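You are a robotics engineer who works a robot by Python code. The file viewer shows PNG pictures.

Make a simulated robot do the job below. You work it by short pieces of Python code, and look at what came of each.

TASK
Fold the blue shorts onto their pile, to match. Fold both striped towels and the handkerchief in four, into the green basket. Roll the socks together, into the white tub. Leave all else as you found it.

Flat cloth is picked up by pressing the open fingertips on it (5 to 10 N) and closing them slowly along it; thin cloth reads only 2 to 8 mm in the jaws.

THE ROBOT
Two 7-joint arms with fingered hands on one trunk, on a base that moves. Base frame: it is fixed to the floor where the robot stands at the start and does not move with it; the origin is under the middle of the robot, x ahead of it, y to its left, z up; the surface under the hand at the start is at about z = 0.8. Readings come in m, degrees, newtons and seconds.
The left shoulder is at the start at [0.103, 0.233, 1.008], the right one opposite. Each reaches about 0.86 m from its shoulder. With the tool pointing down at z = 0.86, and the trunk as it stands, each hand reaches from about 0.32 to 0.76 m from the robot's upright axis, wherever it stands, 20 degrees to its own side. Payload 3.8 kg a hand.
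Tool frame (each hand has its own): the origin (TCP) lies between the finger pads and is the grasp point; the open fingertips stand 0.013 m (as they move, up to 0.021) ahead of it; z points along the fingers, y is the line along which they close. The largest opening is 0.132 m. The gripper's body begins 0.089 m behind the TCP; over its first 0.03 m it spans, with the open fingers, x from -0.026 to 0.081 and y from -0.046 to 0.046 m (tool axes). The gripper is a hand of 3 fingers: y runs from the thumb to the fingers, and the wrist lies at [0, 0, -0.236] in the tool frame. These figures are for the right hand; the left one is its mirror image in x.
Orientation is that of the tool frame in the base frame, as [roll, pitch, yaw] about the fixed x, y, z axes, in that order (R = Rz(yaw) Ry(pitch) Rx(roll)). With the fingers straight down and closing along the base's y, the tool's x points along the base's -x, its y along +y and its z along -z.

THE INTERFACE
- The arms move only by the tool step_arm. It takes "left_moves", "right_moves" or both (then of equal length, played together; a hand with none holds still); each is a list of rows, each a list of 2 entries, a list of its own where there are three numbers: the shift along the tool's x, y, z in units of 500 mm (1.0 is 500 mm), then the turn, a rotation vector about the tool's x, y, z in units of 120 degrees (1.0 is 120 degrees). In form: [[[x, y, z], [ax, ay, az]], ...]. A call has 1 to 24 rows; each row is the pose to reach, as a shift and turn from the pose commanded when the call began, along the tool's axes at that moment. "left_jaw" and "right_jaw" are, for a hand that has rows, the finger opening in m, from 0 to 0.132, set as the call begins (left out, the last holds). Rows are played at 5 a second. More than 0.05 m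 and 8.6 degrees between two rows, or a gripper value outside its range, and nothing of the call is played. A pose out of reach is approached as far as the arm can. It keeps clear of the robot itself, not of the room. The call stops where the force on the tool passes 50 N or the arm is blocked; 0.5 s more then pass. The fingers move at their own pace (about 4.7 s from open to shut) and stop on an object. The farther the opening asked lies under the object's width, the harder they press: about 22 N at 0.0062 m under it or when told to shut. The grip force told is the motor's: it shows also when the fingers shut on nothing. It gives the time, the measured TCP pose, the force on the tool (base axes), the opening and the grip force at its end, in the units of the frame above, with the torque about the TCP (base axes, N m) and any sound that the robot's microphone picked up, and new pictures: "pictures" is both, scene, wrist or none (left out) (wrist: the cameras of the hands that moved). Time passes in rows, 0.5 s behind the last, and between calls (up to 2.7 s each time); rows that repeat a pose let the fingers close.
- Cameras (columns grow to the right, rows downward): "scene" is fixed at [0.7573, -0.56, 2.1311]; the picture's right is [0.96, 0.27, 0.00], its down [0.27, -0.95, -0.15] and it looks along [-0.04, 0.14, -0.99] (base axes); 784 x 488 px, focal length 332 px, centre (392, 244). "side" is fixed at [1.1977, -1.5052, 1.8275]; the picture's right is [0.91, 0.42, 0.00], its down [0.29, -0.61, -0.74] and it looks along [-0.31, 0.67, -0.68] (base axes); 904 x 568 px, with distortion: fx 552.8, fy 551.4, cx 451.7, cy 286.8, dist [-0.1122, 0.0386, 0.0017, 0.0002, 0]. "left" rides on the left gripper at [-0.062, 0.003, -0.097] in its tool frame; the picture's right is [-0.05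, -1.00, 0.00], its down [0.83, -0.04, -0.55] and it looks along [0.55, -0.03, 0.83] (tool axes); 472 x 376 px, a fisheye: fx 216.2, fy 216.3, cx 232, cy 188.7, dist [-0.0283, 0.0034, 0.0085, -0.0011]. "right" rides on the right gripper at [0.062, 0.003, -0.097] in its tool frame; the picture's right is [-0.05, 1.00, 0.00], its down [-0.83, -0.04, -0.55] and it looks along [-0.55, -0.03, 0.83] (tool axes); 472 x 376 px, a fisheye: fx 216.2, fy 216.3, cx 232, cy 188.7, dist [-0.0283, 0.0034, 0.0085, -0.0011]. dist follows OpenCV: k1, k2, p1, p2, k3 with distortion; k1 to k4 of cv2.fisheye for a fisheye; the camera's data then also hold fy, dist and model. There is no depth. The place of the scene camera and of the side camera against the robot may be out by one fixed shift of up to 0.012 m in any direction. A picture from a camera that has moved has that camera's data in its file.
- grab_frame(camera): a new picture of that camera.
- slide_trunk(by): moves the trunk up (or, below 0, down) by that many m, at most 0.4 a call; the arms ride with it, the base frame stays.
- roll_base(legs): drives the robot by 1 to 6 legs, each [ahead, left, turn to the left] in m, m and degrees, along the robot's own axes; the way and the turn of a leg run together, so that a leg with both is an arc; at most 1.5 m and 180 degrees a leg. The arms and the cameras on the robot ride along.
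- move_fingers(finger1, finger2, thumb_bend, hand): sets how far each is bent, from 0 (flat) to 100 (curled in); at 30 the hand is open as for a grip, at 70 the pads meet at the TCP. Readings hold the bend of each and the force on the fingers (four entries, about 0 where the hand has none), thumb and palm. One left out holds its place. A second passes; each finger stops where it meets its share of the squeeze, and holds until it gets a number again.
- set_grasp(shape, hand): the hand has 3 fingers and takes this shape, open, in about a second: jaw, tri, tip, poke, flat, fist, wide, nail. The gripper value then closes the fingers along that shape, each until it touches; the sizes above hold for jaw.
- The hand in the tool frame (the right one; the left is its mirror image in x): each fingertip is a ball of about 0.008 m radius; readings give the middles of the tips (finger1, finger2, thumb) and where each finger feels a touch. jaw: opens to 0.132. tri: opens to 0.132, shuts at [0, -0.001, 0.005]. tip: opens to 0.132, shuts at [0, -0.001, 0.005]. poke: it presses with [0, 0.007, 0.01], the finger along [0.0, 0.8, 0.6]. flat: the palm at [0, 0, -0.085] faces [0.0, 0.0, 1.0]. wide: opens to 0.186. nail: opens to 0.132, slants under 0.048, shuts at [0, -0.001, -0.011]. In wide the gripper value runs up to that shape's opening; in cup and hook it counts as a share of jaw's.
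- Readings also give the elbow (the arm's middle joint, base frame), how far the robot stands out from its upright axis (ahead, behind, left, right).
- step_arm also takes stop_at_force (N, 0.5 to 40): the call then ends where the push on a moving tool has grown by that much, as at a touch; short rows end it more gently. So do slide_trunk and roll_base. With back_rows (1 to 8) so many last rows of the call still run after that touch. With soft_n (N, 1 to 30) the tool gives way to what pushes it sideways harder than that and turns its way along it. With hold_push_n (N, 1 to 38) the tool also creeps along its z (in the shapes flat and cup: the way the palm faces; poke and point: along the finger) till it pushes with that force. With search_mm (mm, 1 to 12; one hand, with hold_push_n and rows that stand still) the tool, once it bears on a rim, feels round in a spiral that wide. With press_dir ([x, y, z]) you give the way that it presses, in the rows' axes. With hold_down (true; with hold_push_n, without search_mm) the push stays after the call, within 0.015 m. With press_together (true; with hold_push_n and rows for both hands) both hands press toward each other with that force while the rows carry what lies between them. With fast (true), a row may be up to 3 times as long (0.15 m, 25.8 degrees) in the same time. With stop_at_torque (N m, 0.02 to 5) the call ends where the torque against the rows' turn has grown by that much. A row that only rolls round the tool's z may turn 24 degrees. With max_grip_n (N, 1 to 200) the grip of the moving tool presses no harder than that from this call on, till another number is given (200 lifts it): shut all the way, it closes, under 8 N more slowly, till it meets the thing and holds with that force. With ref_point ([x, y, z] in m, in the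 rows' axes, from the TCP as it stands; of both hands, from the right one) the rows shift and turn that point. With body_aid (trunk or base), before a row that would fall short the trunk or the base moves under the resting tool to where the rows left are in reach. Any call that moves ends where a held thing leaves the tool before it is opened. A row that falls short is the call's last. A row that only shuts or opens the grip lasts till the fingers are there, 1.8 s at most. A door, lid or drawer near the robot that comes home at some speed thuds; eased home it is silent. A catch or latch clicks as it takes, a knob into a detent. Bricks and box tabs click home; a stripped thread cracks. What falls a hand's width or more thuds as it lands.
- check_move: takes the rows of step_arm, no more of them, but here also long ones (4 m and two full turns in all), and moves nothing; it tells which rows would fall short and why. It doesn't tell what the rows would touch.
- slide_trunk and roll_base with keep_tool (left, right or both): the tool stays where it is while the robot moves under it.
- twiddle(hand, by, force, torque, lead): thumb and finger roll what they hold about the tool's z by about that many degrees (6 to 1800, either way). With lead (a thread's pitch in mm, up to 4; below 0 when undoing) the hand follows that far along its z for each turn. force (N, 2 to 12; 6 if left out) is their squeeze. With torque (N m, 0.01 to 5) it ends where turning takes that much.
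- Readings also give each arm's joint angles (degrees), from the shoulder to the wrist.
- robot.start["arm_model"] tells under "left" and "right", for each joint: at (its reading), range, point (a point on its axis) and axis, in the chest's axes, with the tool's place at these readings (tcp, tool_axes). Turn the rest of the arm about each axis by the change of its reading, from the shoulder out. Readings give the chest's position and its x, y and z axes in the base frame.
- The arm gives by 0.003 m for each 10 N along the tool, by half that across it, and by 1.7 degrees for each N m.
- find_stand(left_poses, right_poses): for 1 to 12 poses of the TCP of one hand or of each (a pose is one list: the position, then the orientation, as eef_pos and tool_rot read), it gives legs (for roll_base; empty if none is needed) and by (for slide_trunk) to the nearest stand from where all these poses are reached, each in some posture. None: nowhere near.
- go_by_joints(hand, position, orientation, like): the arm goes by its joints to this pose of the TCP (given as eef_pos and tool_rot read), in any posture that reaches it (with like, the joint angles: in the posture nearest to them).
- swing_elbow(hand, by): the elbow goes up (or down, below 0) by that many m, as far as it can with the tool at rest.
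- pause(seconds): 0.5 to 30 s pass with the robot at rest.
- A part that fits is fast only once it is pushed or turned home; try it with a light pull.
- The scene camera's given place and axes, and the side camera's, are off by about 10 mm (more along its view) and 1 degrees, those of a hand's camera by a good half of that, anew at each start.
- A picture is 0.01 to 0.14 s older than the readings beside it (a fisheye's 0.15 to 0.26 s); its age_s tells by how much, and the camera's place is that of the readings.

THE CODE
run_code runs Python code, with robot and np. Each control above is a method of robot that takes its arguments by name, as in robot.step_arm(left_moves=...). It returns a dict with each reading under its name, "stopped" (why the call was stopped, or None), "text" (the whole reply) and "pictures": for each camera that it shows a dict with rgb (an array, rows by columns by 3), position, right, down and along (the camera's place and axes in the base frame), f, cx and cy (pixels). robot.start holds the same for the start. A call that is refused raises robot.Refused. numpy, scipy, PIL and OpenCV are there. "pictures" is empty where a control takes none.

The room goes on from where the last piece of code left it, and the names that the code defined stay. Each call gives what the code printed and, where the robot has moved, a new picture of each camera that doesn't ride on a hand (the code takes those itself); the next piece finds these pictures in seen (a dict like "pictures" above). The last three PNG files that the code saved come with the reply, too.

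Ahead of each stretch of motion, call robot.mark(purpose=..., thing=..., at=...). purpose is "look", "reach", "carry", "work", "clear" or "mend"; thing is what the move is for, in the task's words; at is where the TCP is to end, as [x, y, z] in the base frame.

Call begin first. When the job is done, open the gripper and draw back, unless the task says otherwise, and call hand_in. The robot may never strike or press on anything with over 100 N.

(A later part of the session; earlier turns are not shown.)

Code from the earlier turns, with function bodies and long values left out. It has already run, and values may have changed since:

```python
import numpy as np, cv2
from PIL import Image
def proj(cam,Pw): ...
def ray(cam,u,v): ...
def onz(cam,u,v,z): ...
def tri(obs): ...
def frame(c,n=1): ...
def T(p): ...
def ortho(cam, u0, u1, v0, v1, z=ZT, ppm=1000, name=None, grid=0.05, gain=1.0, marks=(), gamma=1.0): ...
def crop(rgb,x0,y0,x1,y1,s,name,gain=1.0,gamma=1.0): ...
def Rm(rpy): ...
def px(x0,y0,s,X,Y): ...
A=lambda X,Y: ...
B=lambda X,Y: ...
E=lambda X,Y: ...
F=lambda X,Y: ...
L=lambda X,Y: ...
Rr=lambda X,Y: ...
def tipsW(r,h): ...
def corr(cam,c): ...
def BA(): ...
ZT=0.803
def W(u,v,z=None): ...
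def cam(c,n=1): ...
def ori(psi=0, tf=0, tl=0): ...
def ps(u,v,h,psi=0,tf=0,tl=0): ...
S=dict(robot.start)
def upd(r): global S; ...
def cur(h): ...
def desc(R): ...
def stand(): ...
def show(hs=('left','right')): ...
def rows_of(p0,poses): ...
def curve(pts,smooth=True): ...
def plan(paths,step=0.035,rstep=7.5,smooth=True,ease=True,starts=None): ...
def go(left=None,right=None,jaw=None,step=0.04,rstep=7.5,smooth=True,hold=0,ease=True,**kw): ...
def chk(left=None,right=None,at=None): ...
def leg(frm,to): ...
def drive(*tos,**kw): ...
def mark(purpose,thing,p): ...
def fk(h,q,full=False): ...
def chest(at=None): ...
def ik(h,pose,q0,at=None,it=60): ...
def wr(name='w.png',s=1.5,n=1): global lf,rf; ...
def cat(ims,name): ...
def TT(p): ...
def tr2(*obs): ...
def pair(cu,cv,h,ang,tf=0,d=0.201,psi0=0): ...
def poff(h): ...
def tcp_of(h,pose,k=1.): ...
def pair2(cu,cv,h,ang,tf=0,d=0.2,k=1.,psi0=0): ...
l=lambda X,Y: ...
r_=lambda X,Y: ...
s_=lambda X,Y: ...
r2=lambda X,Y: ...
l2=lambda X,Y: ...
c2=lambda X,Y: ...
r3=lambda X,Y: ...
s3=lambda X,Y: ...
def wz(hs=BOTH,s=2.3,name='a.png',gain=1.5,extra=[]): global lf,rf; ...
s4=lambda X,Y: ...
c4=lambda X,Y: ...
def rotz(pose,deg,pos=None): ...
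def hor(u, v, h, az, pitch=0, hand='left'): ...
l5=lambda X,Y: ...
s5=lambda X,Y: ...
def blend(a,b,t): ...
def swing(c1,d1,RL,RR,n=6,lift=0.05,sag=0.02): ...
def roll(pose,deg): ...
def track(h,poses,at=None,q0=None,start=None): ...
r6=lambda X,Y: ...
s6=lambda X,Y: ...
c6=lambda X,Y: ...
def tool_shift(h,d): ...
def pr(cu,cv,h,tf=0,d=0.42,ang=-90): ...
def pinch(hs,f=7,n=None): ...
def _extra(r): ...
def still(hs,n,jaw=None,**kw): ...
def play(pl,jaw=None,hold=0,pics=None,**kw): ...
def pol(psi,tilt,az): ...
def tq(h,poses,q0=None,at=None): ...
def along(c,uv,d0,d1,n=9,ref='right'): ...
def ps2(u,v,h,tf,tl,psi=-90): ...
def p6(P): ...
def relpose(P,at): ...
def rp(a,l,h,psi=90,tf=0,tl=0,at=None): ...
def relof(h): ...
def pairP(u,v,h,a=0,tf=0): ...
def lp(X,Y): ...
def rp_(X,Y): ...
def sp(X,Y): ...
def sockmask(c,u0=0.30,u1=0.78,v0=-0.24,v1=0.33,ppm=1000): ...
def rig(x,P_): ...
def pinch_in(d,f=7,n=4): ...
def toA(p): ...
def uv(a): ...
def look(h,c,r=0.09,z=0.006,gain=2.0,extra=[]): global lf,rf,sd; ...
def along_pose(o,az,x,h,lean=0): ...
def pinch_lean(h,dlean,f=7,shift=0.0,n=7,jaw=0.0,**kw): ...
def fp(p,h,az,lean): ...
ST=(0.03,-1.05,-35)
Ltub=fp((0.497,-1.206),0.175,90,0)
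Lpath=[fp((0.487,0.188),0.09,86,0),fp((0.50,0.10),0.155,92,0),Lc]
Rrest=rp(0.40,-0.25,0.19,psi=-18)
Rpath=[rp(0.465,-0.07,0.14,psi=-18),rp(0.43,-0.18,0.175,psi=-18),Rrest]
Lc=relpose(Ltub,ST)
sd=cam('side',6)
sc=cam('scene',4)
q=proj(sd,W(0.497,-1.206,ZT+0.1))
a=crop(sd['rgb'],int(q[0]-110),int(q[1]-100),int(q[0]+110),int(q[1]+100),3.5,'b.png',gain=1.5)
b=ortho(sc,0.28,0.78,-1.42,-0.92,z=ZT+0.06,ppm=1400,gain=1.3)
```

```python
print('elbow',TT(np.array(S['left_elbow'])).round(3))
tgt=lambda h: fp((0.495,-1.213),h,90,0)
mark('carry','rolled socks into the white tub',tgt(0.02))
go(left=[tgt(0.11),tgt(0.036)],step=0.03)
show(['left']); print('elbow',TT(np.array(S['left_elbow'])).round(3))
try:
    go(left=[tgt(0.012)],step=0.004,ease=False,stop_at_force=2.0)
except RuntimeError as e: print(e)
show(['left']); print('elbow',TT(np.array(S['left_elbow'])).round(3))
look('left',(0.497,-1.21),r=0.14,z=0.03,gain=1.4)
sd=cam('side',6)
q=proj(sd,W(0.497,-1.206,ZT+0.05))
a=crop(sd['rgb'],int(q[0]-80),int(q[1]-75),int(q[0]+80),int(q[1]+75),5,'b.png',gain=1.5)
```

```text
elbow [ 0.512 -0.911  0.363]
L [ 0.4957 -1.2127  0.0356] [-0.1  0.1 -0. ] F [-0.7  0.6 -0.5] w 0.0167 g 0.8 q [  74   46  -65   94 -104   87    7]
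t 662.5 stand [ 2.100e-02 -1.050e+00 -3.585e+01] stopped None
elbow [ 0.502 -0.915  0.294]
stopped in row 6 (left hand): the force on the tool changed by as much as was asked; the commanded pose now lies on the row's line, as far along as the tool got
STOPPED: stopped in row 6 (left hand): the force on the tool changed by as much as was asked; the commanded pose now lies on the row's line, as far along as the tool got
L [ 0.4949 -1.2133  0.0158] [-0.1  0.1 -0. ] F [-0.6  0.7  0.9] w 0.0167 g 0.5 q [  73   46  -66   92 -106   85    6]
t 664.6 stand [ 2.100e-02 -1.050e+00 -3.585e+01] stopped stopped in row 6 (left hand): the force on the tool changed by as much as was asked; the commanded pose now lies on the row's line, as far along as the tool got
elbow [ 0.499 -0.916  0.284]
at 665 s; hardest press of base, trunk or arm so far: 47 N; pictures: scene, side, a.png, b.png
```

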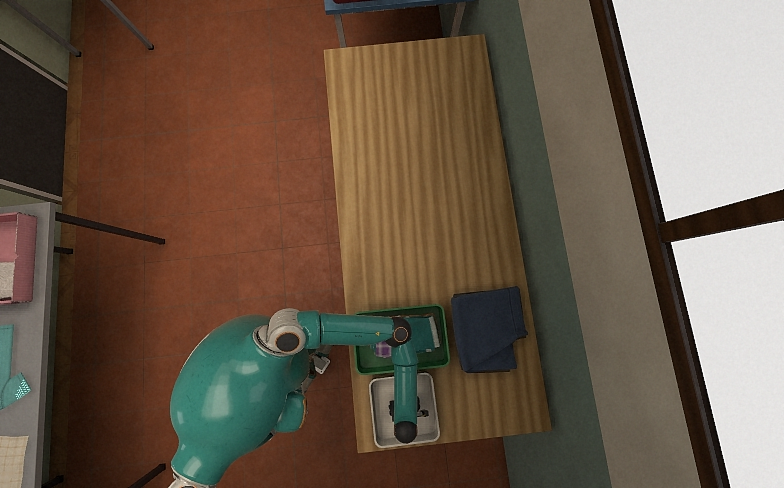

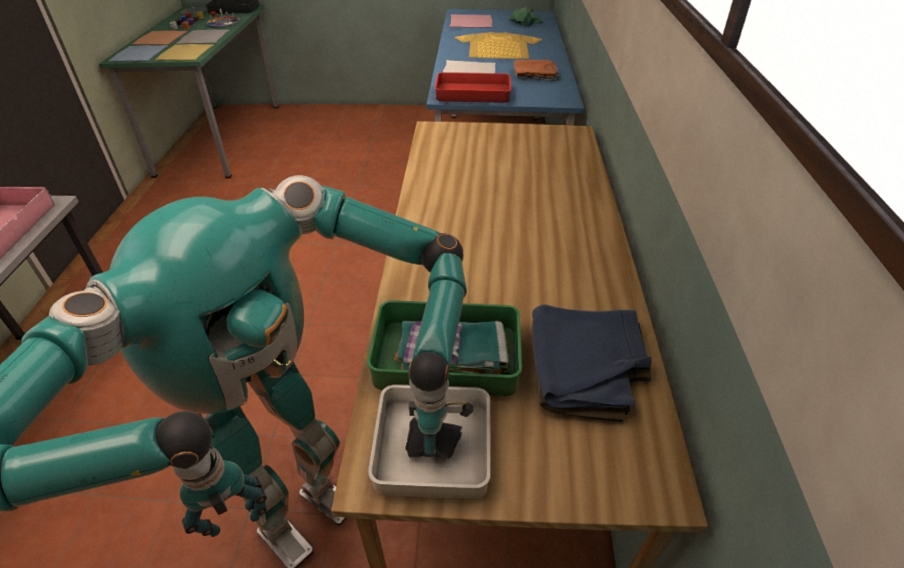

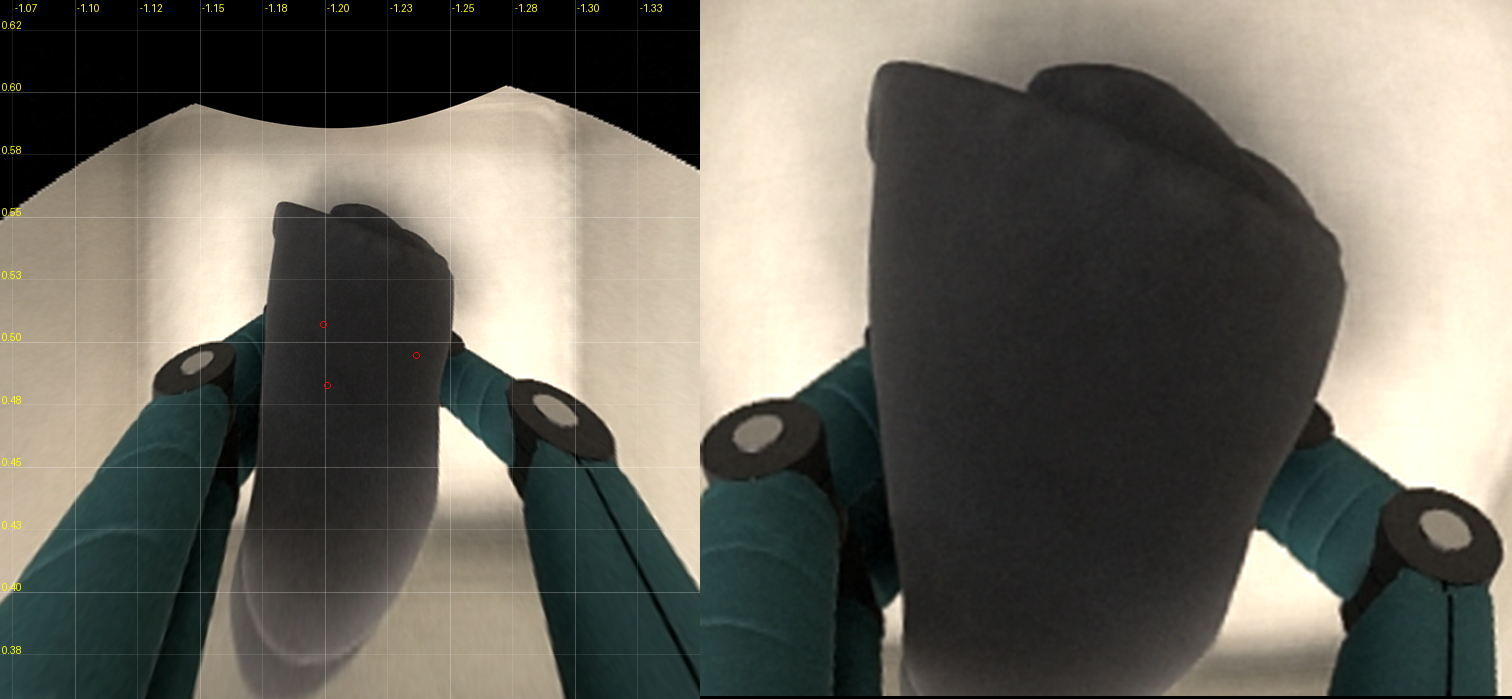

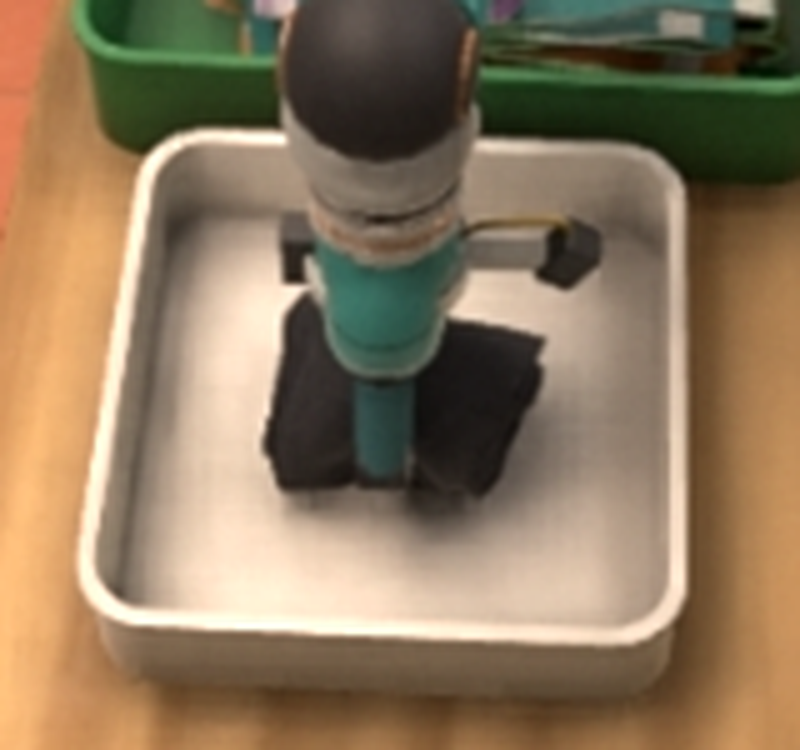

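```python
mark('clear','rolled socks in the white tub',tgt(0.17))
play({'left':[tgt(0.018)]+[tgt(0.019)]*12},jaw=0.11)
show(['left'])
look('left',(0.497,-1.21),r=0.14,z=0.03,gain=1.4)
sd=cam('side',6)
q=proj(sd,W(0.497,-1.206,ZT+0.05))
a=crop(sd['rgb'],int(q[0]-80),int(q[1]-75),int(q[0]+80),int(q[1]+75),5,'b.png',gain=1.5)
```

```text
L [ 0.495  -1.213   0.0183] [-0.1  0.1 -0. ] F [-0.6  0.6 -0.1] w 0.1102 g 0.0 q [  73   46  -66   93 -106   86    6]
t 667.9 stand [ 2.100e-02 -1.050e+00 -3.585e+01] stopped None
at 668 s; hardest press of base, trunk or arm so far: 47 N; pictures: scene, side, a.png, b.png
```

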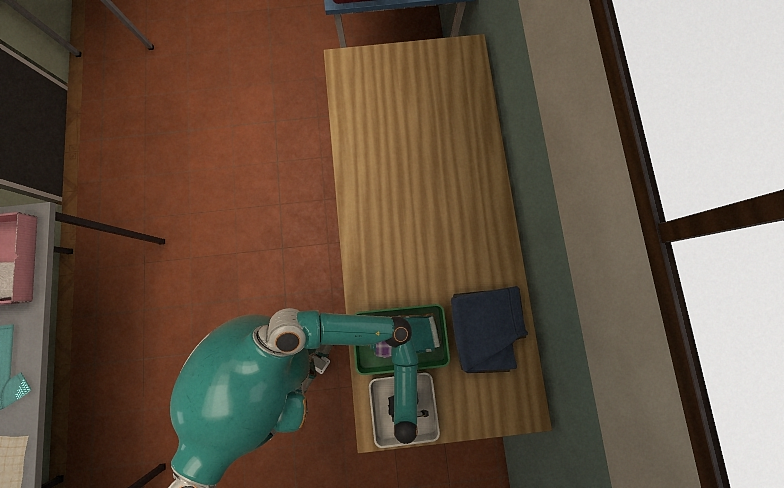

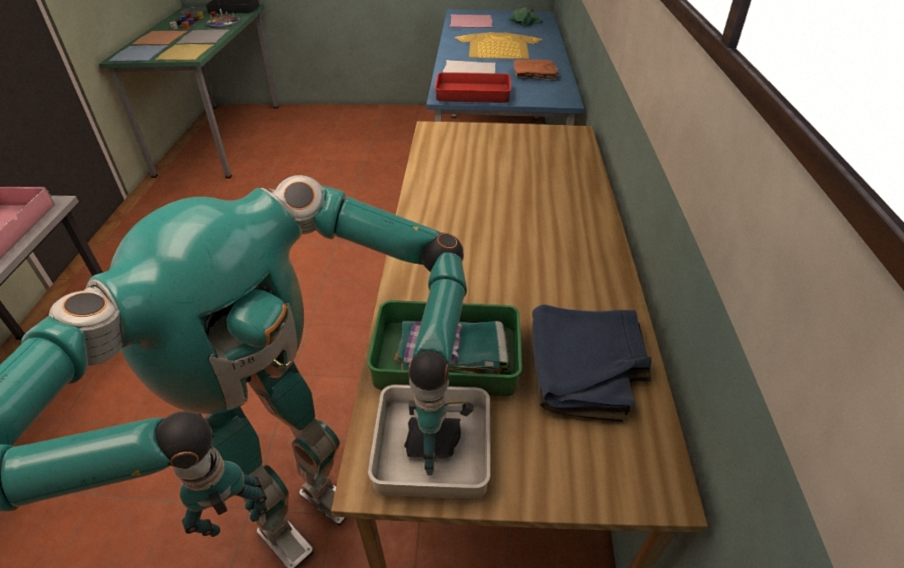

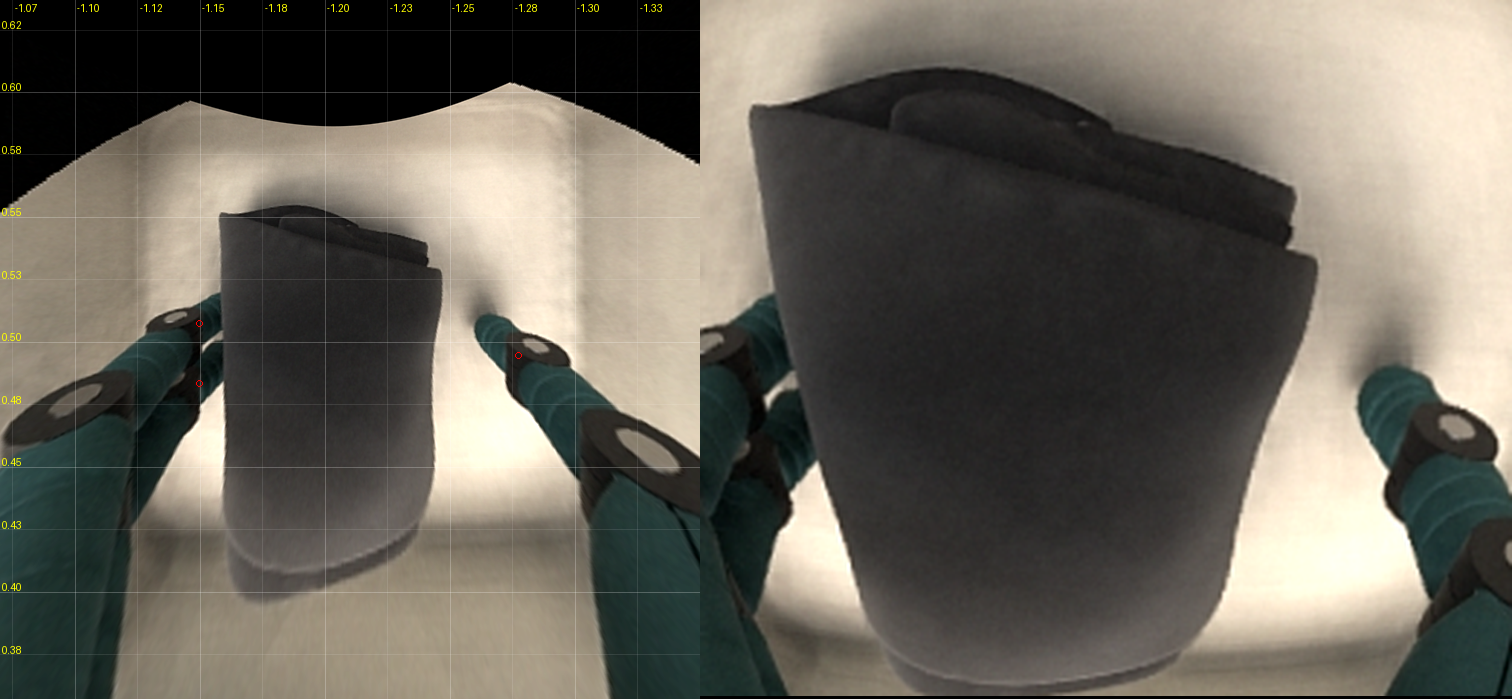

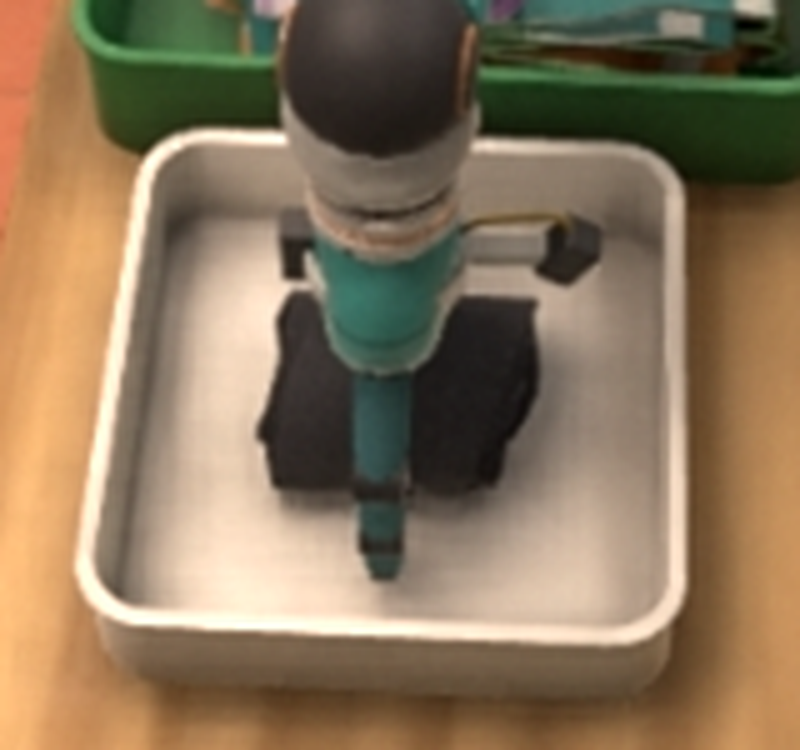

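```python
t2=lambda h,dv: fp((0.495,-1.213+dv),h,90,0)
play({'left':[t2(0.019,0.002),t2(0.020,0.004),t2(0.022,0.006),t2(0.028,0.007),t2(0.04,0.007),t2(0.06,0.007),t2(0.085,0.007),t2(0.11,0.007),t2(0.125,0.007)]},jaw=0.126)
show(['left'])
look('left',(0.497,-1.21),r=0.14,z=0.03,gain=1.8)
sd=cam('side',6)
q=proj(sd,W(0.497,-1.206,ZT+0.05))
a=crop(sd['rgb'],int(q[0]-80),int(q[1]-75),int(q[0]+80),int(q[1]+75),5,'b.png',gain=1.8)
```

```text
L [ 0.4951 -1.2052  0.1254] [-0.1 -0.4  0. ] F [-0.3  0.6 -0.3] w 0.1251 g 0.1 q [ 80  51 -60  98 -96  95   8]
t 670.1 stand [ 2.100e-02 -1.050e+00 -3.585e+01] stopped None
at 670 s; hardest press of base, trunk or arm so far: 47 N; pictures: scene, side, a.png, b.png
```

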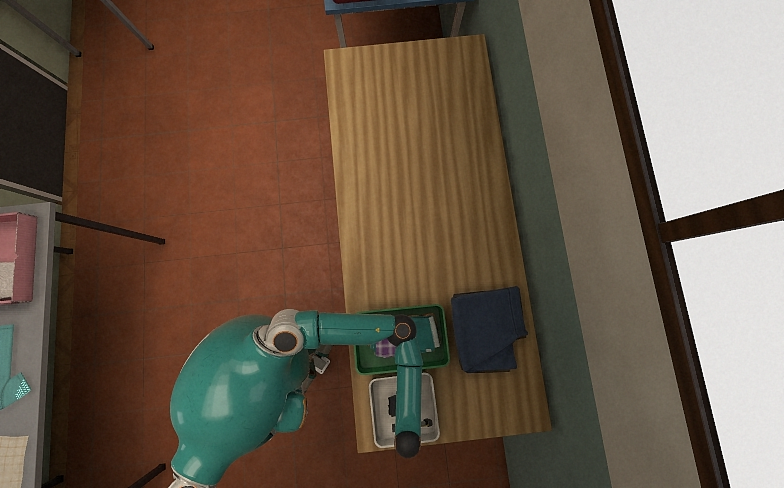

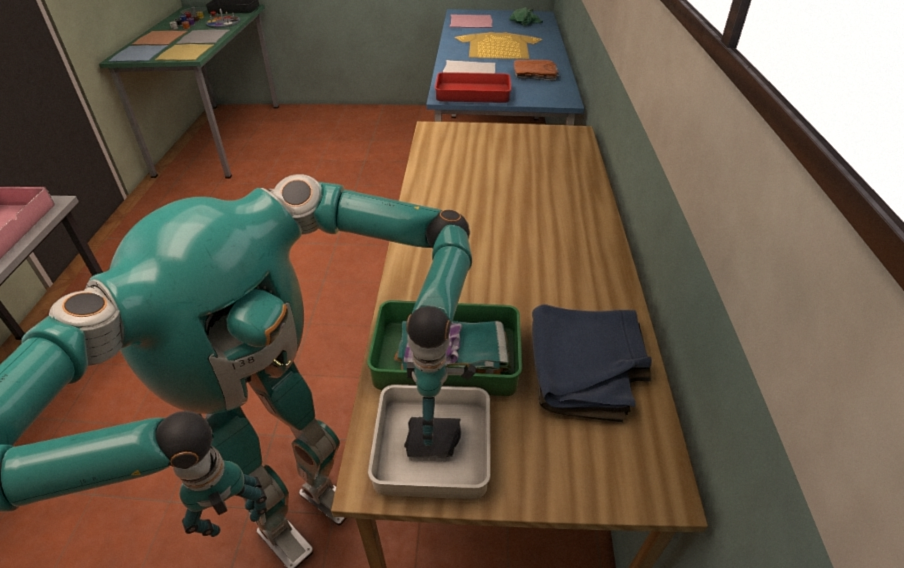

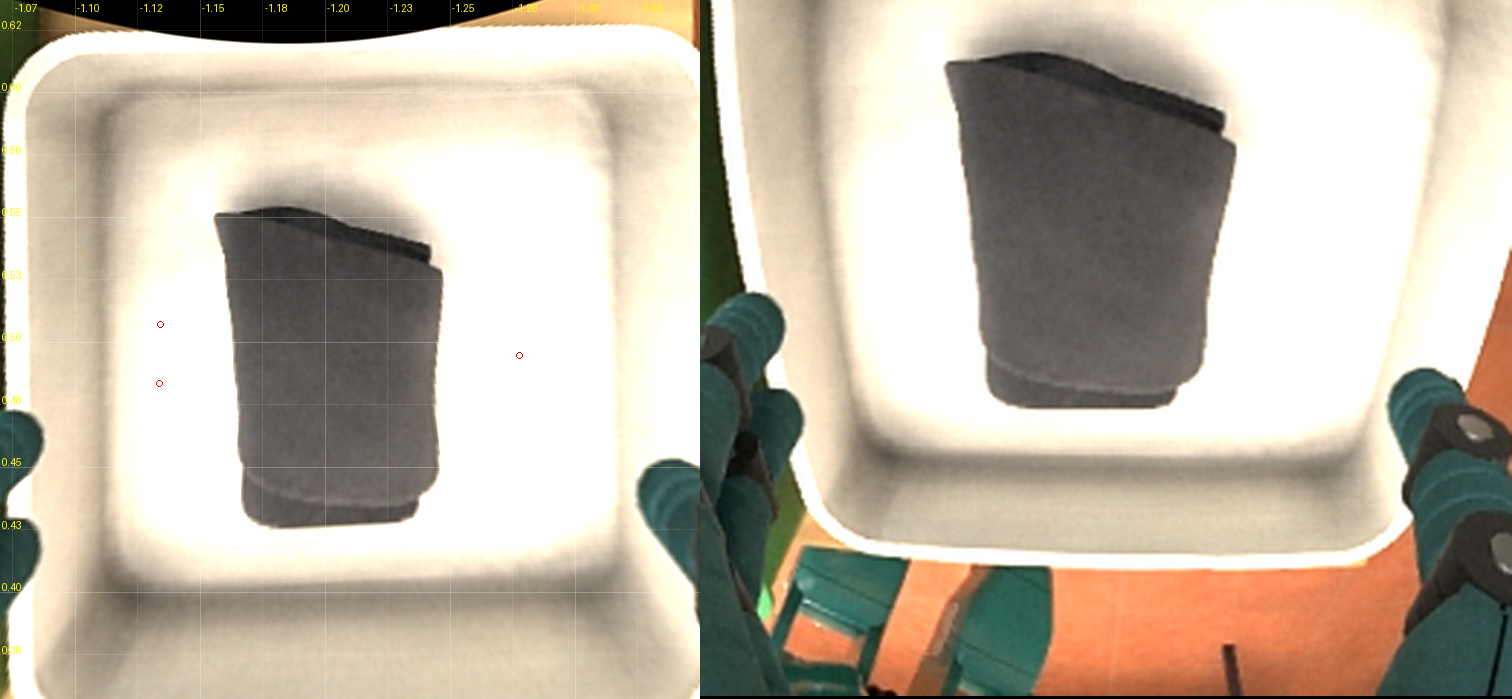

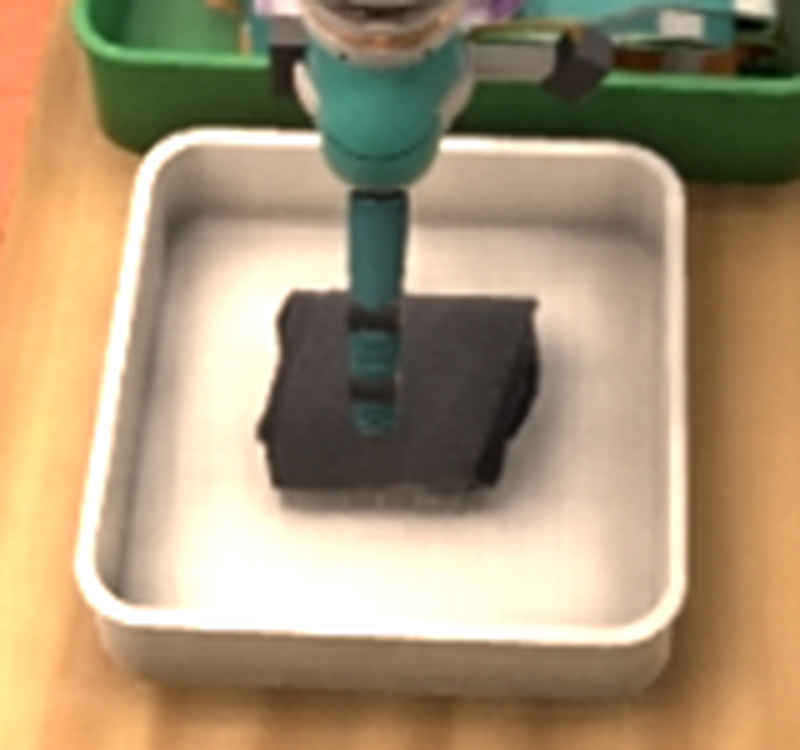

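```python
Lr=rp(0.41,0.21,0.22,psi=30)
track('left',[Lr])
s=stand(); t=np.radians(s[2]); back=(s[0]-0.22*np.cos(t),s[1]-0.22*np.sin(t),s[2])
end=rp(0.41,0.21,0.22,psi=30,at=back)
mark('clear','draw back from the tub',end)
go(left=[fp((0.49,-1.195),0.175,89,0),Lr],right=[cur('right'),cur('right')],step=0.03,jaw={'right':0.11})
lfb=cam('left',4)
r=upd(robot.roll_base(legs=[[-0.22,0,0]])); print(r['stopped'])
show()
sc=cam('scene',8); sd=cam('side',8)
a=ortho(sc,0.28,1.08,-1.42,-0.72,z=ZT+0.05,ppm=1050,gain=1.5)
b=ortho(sd,0.28,1.08,-1.42,-0.72,z=ZT+0.05,ppm=1050,gain=1.5)
cat([a,b],'b.png')
crop(lfb['rgb'],0,0,472,376,2.4,'a.png',gain=1.4)
```

```text
l [ 0.476 -1.12   0.22 ] [-5.9 -0.   0. ] [ 83  67 -51 115 -83 102   7] el [ 0.51 -0.83  0.39] OK
None
L [ 0.2967 -0.9913  0.2203] [-5.4  0.2 -0. ] F [-1.   0.7 -0.4] w 0.1251 g 0.1 q [ 82  67 -51 115 -83 102   8]
R [ 0.0232 -1.3516  0.19  ] [-53.3   0.2   0. ] F [ 0.4 -0.9  0.2] w 0.1108 g 0.0 q [ 95  80 -75 119 100 -85 -12]
t 673.8 stand [ -0.155  -0.915 -36.05 ] stopped None
at 674 s; hardest press of base, trunk or arm so far: 47 N; pictures: scene, side, b.png, a.png
```

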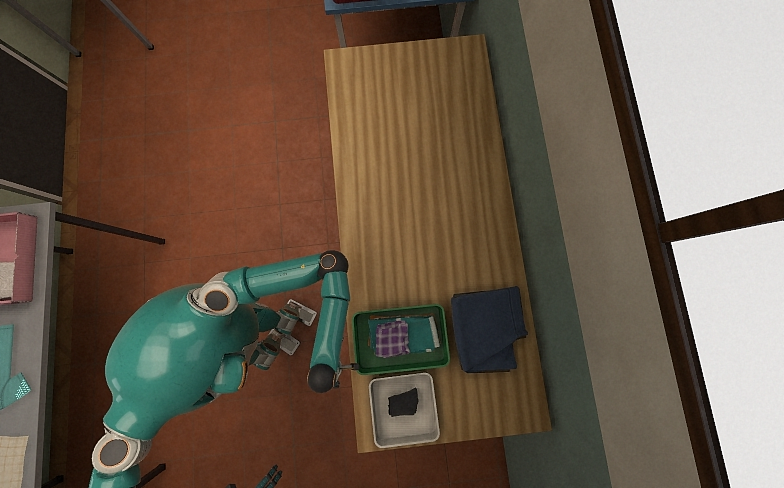

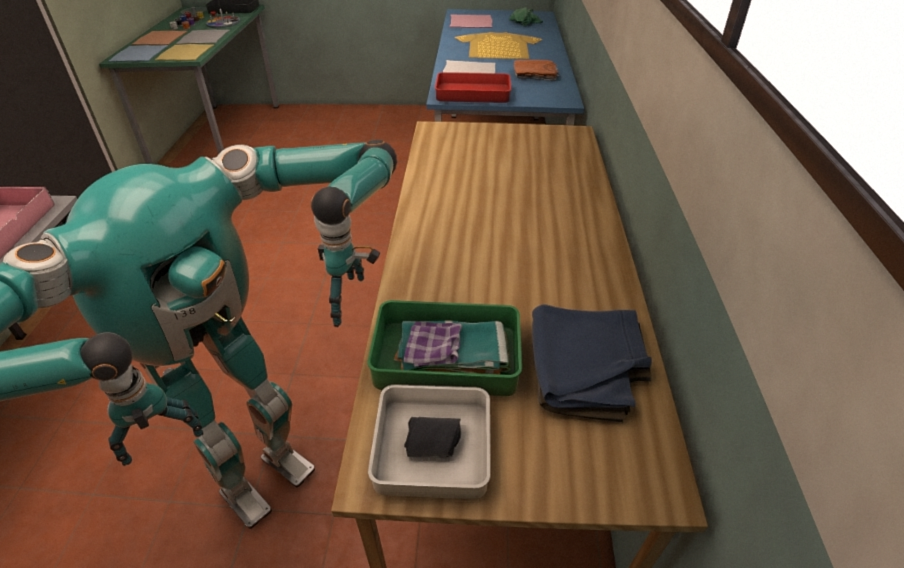

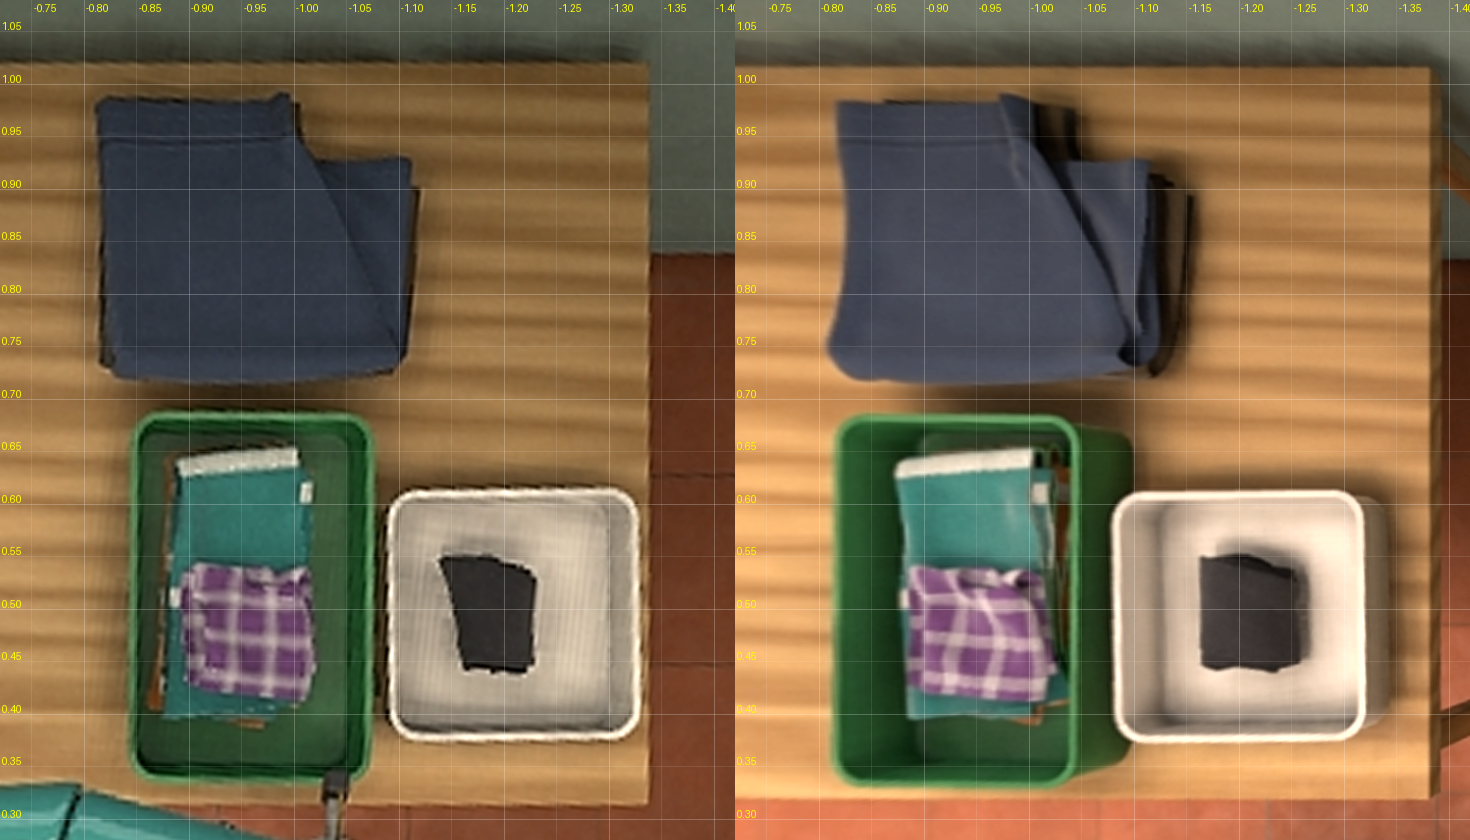

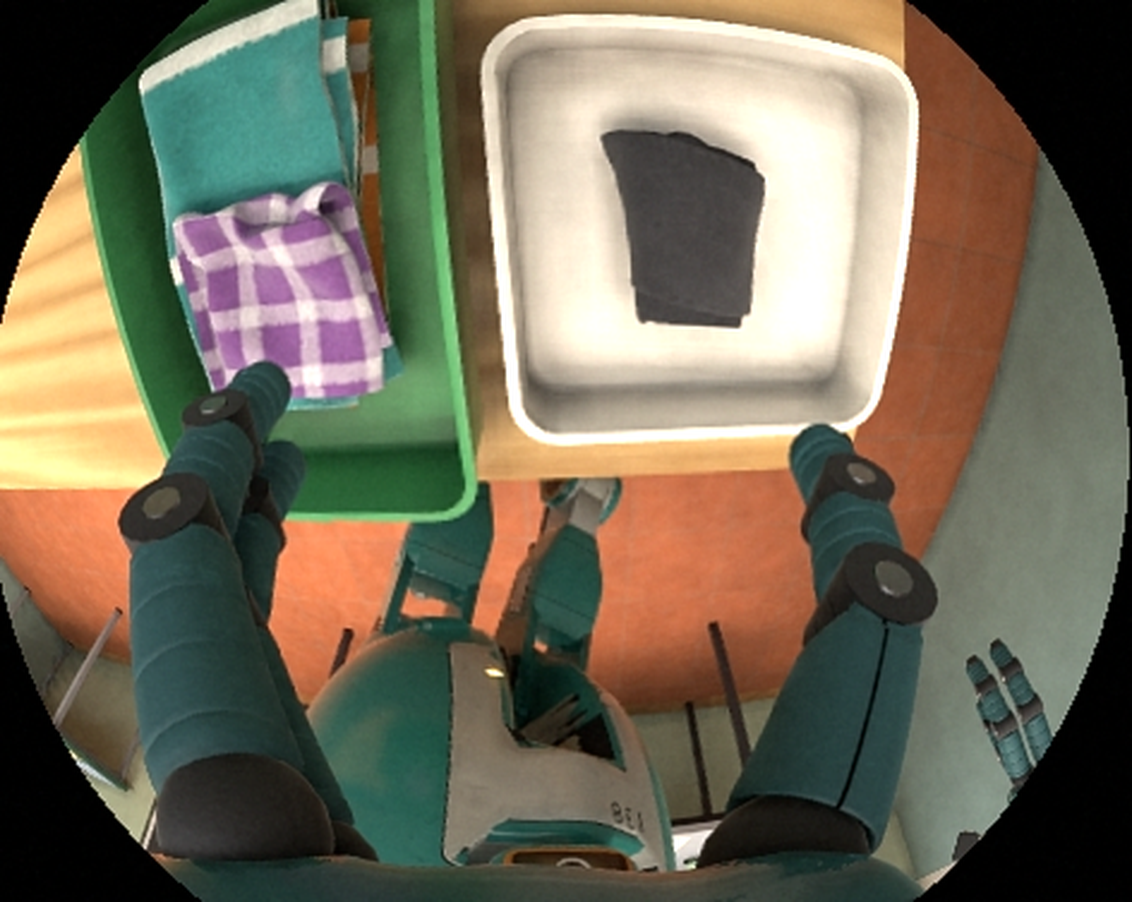

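```python
st=robot.start['pictures']
a=Image.fromarray(st['scene']['rgb']); b=Image.fromarray(sc['rgb'].astype(np.uint8))
cat([a,b],'a.png')
a=Image.fromarray(st['side']['rgb']); b=Image.fromarray(sd['rgb'].astype(np.uint8))
cat([a,b],'b.png')
s0=dict(sc); s0['rgb']=st['scene']['rgb']
cat([ortho(s0,0.28,1.08,-1.42,-0.72,z=ZT+0.05,ppm=1050,gain=1.5),ortho(sc,0.28,1.08,-1.42,-0.72,z=ZT+0.05,ppm=1050,gain=1.5)],'c.png')
```

```text
at 674 s; hardest press of base, trunk or arm so far: 47 N; pictures: a.png, b.png, c.png
```

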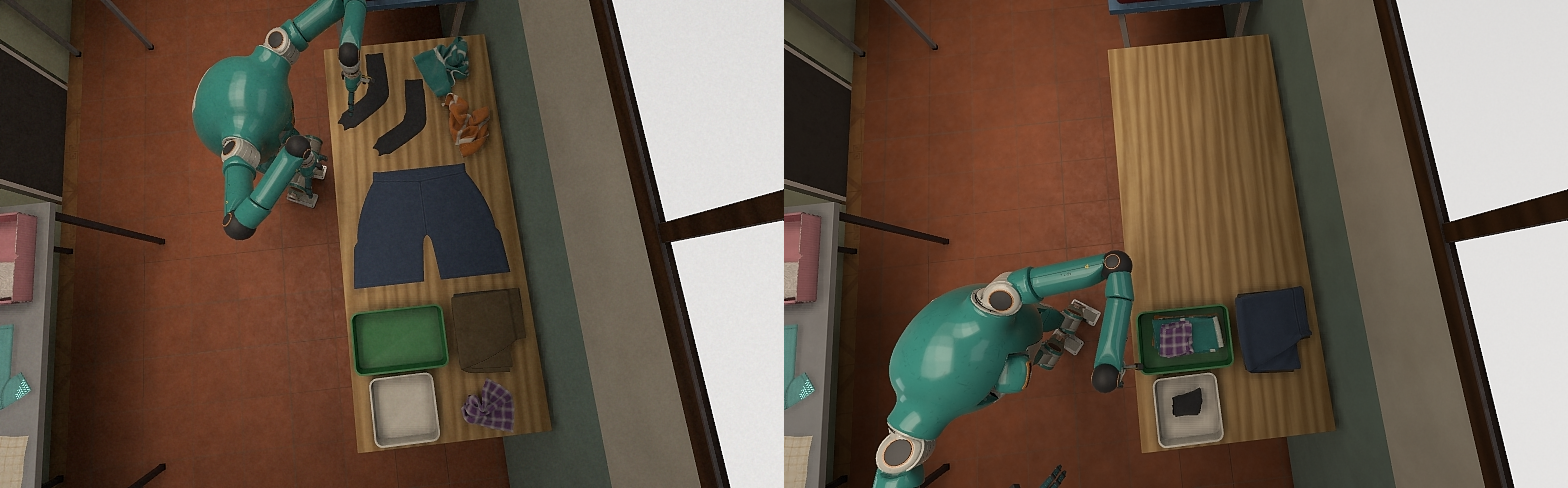

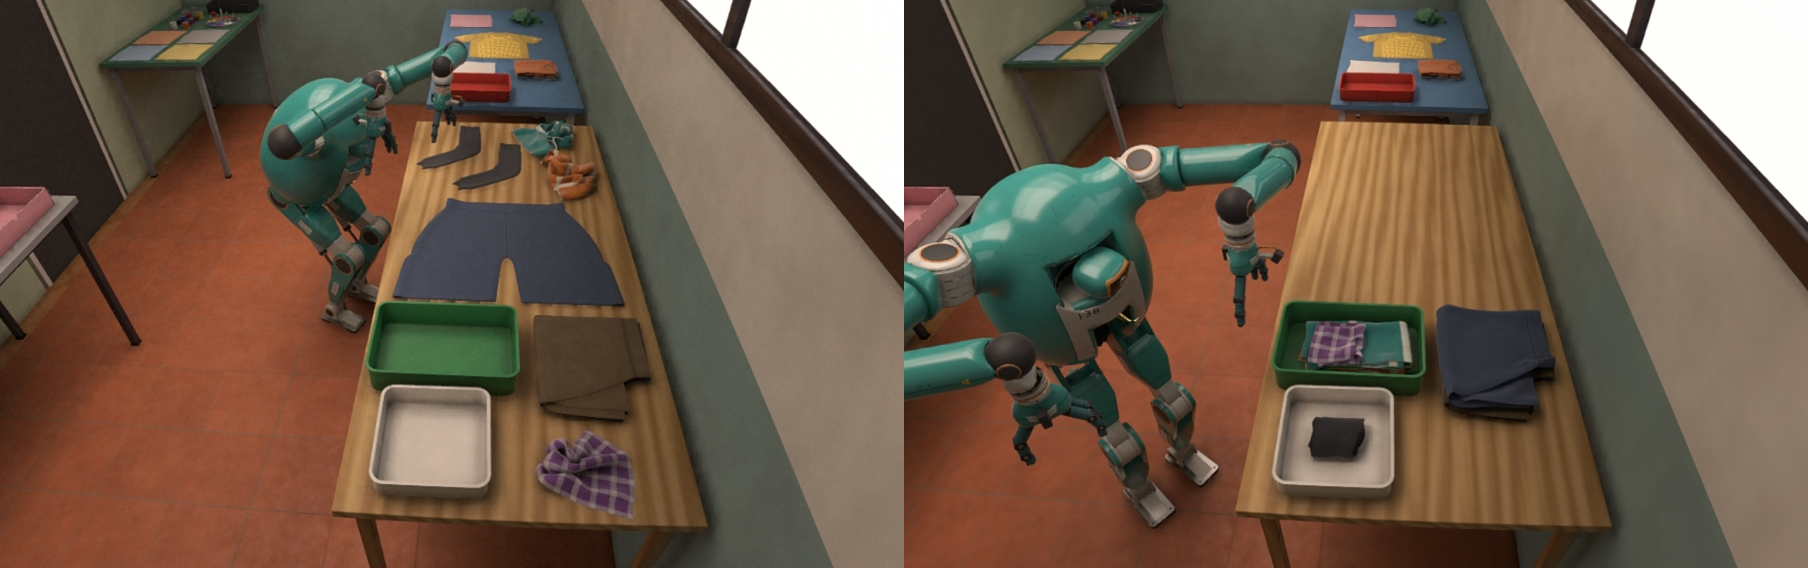

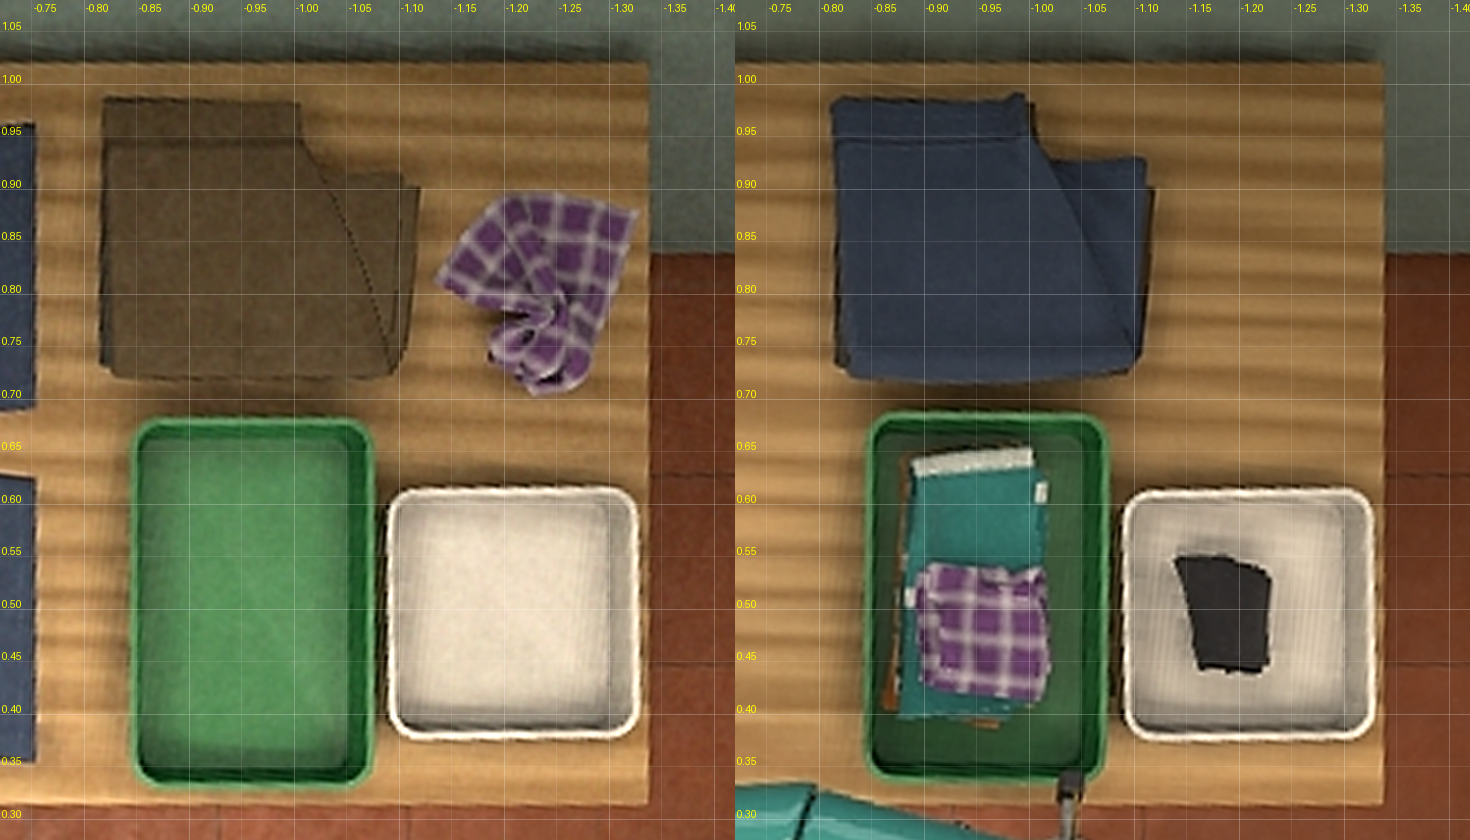

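Request:
hand_in()

```text
Handed in.
```

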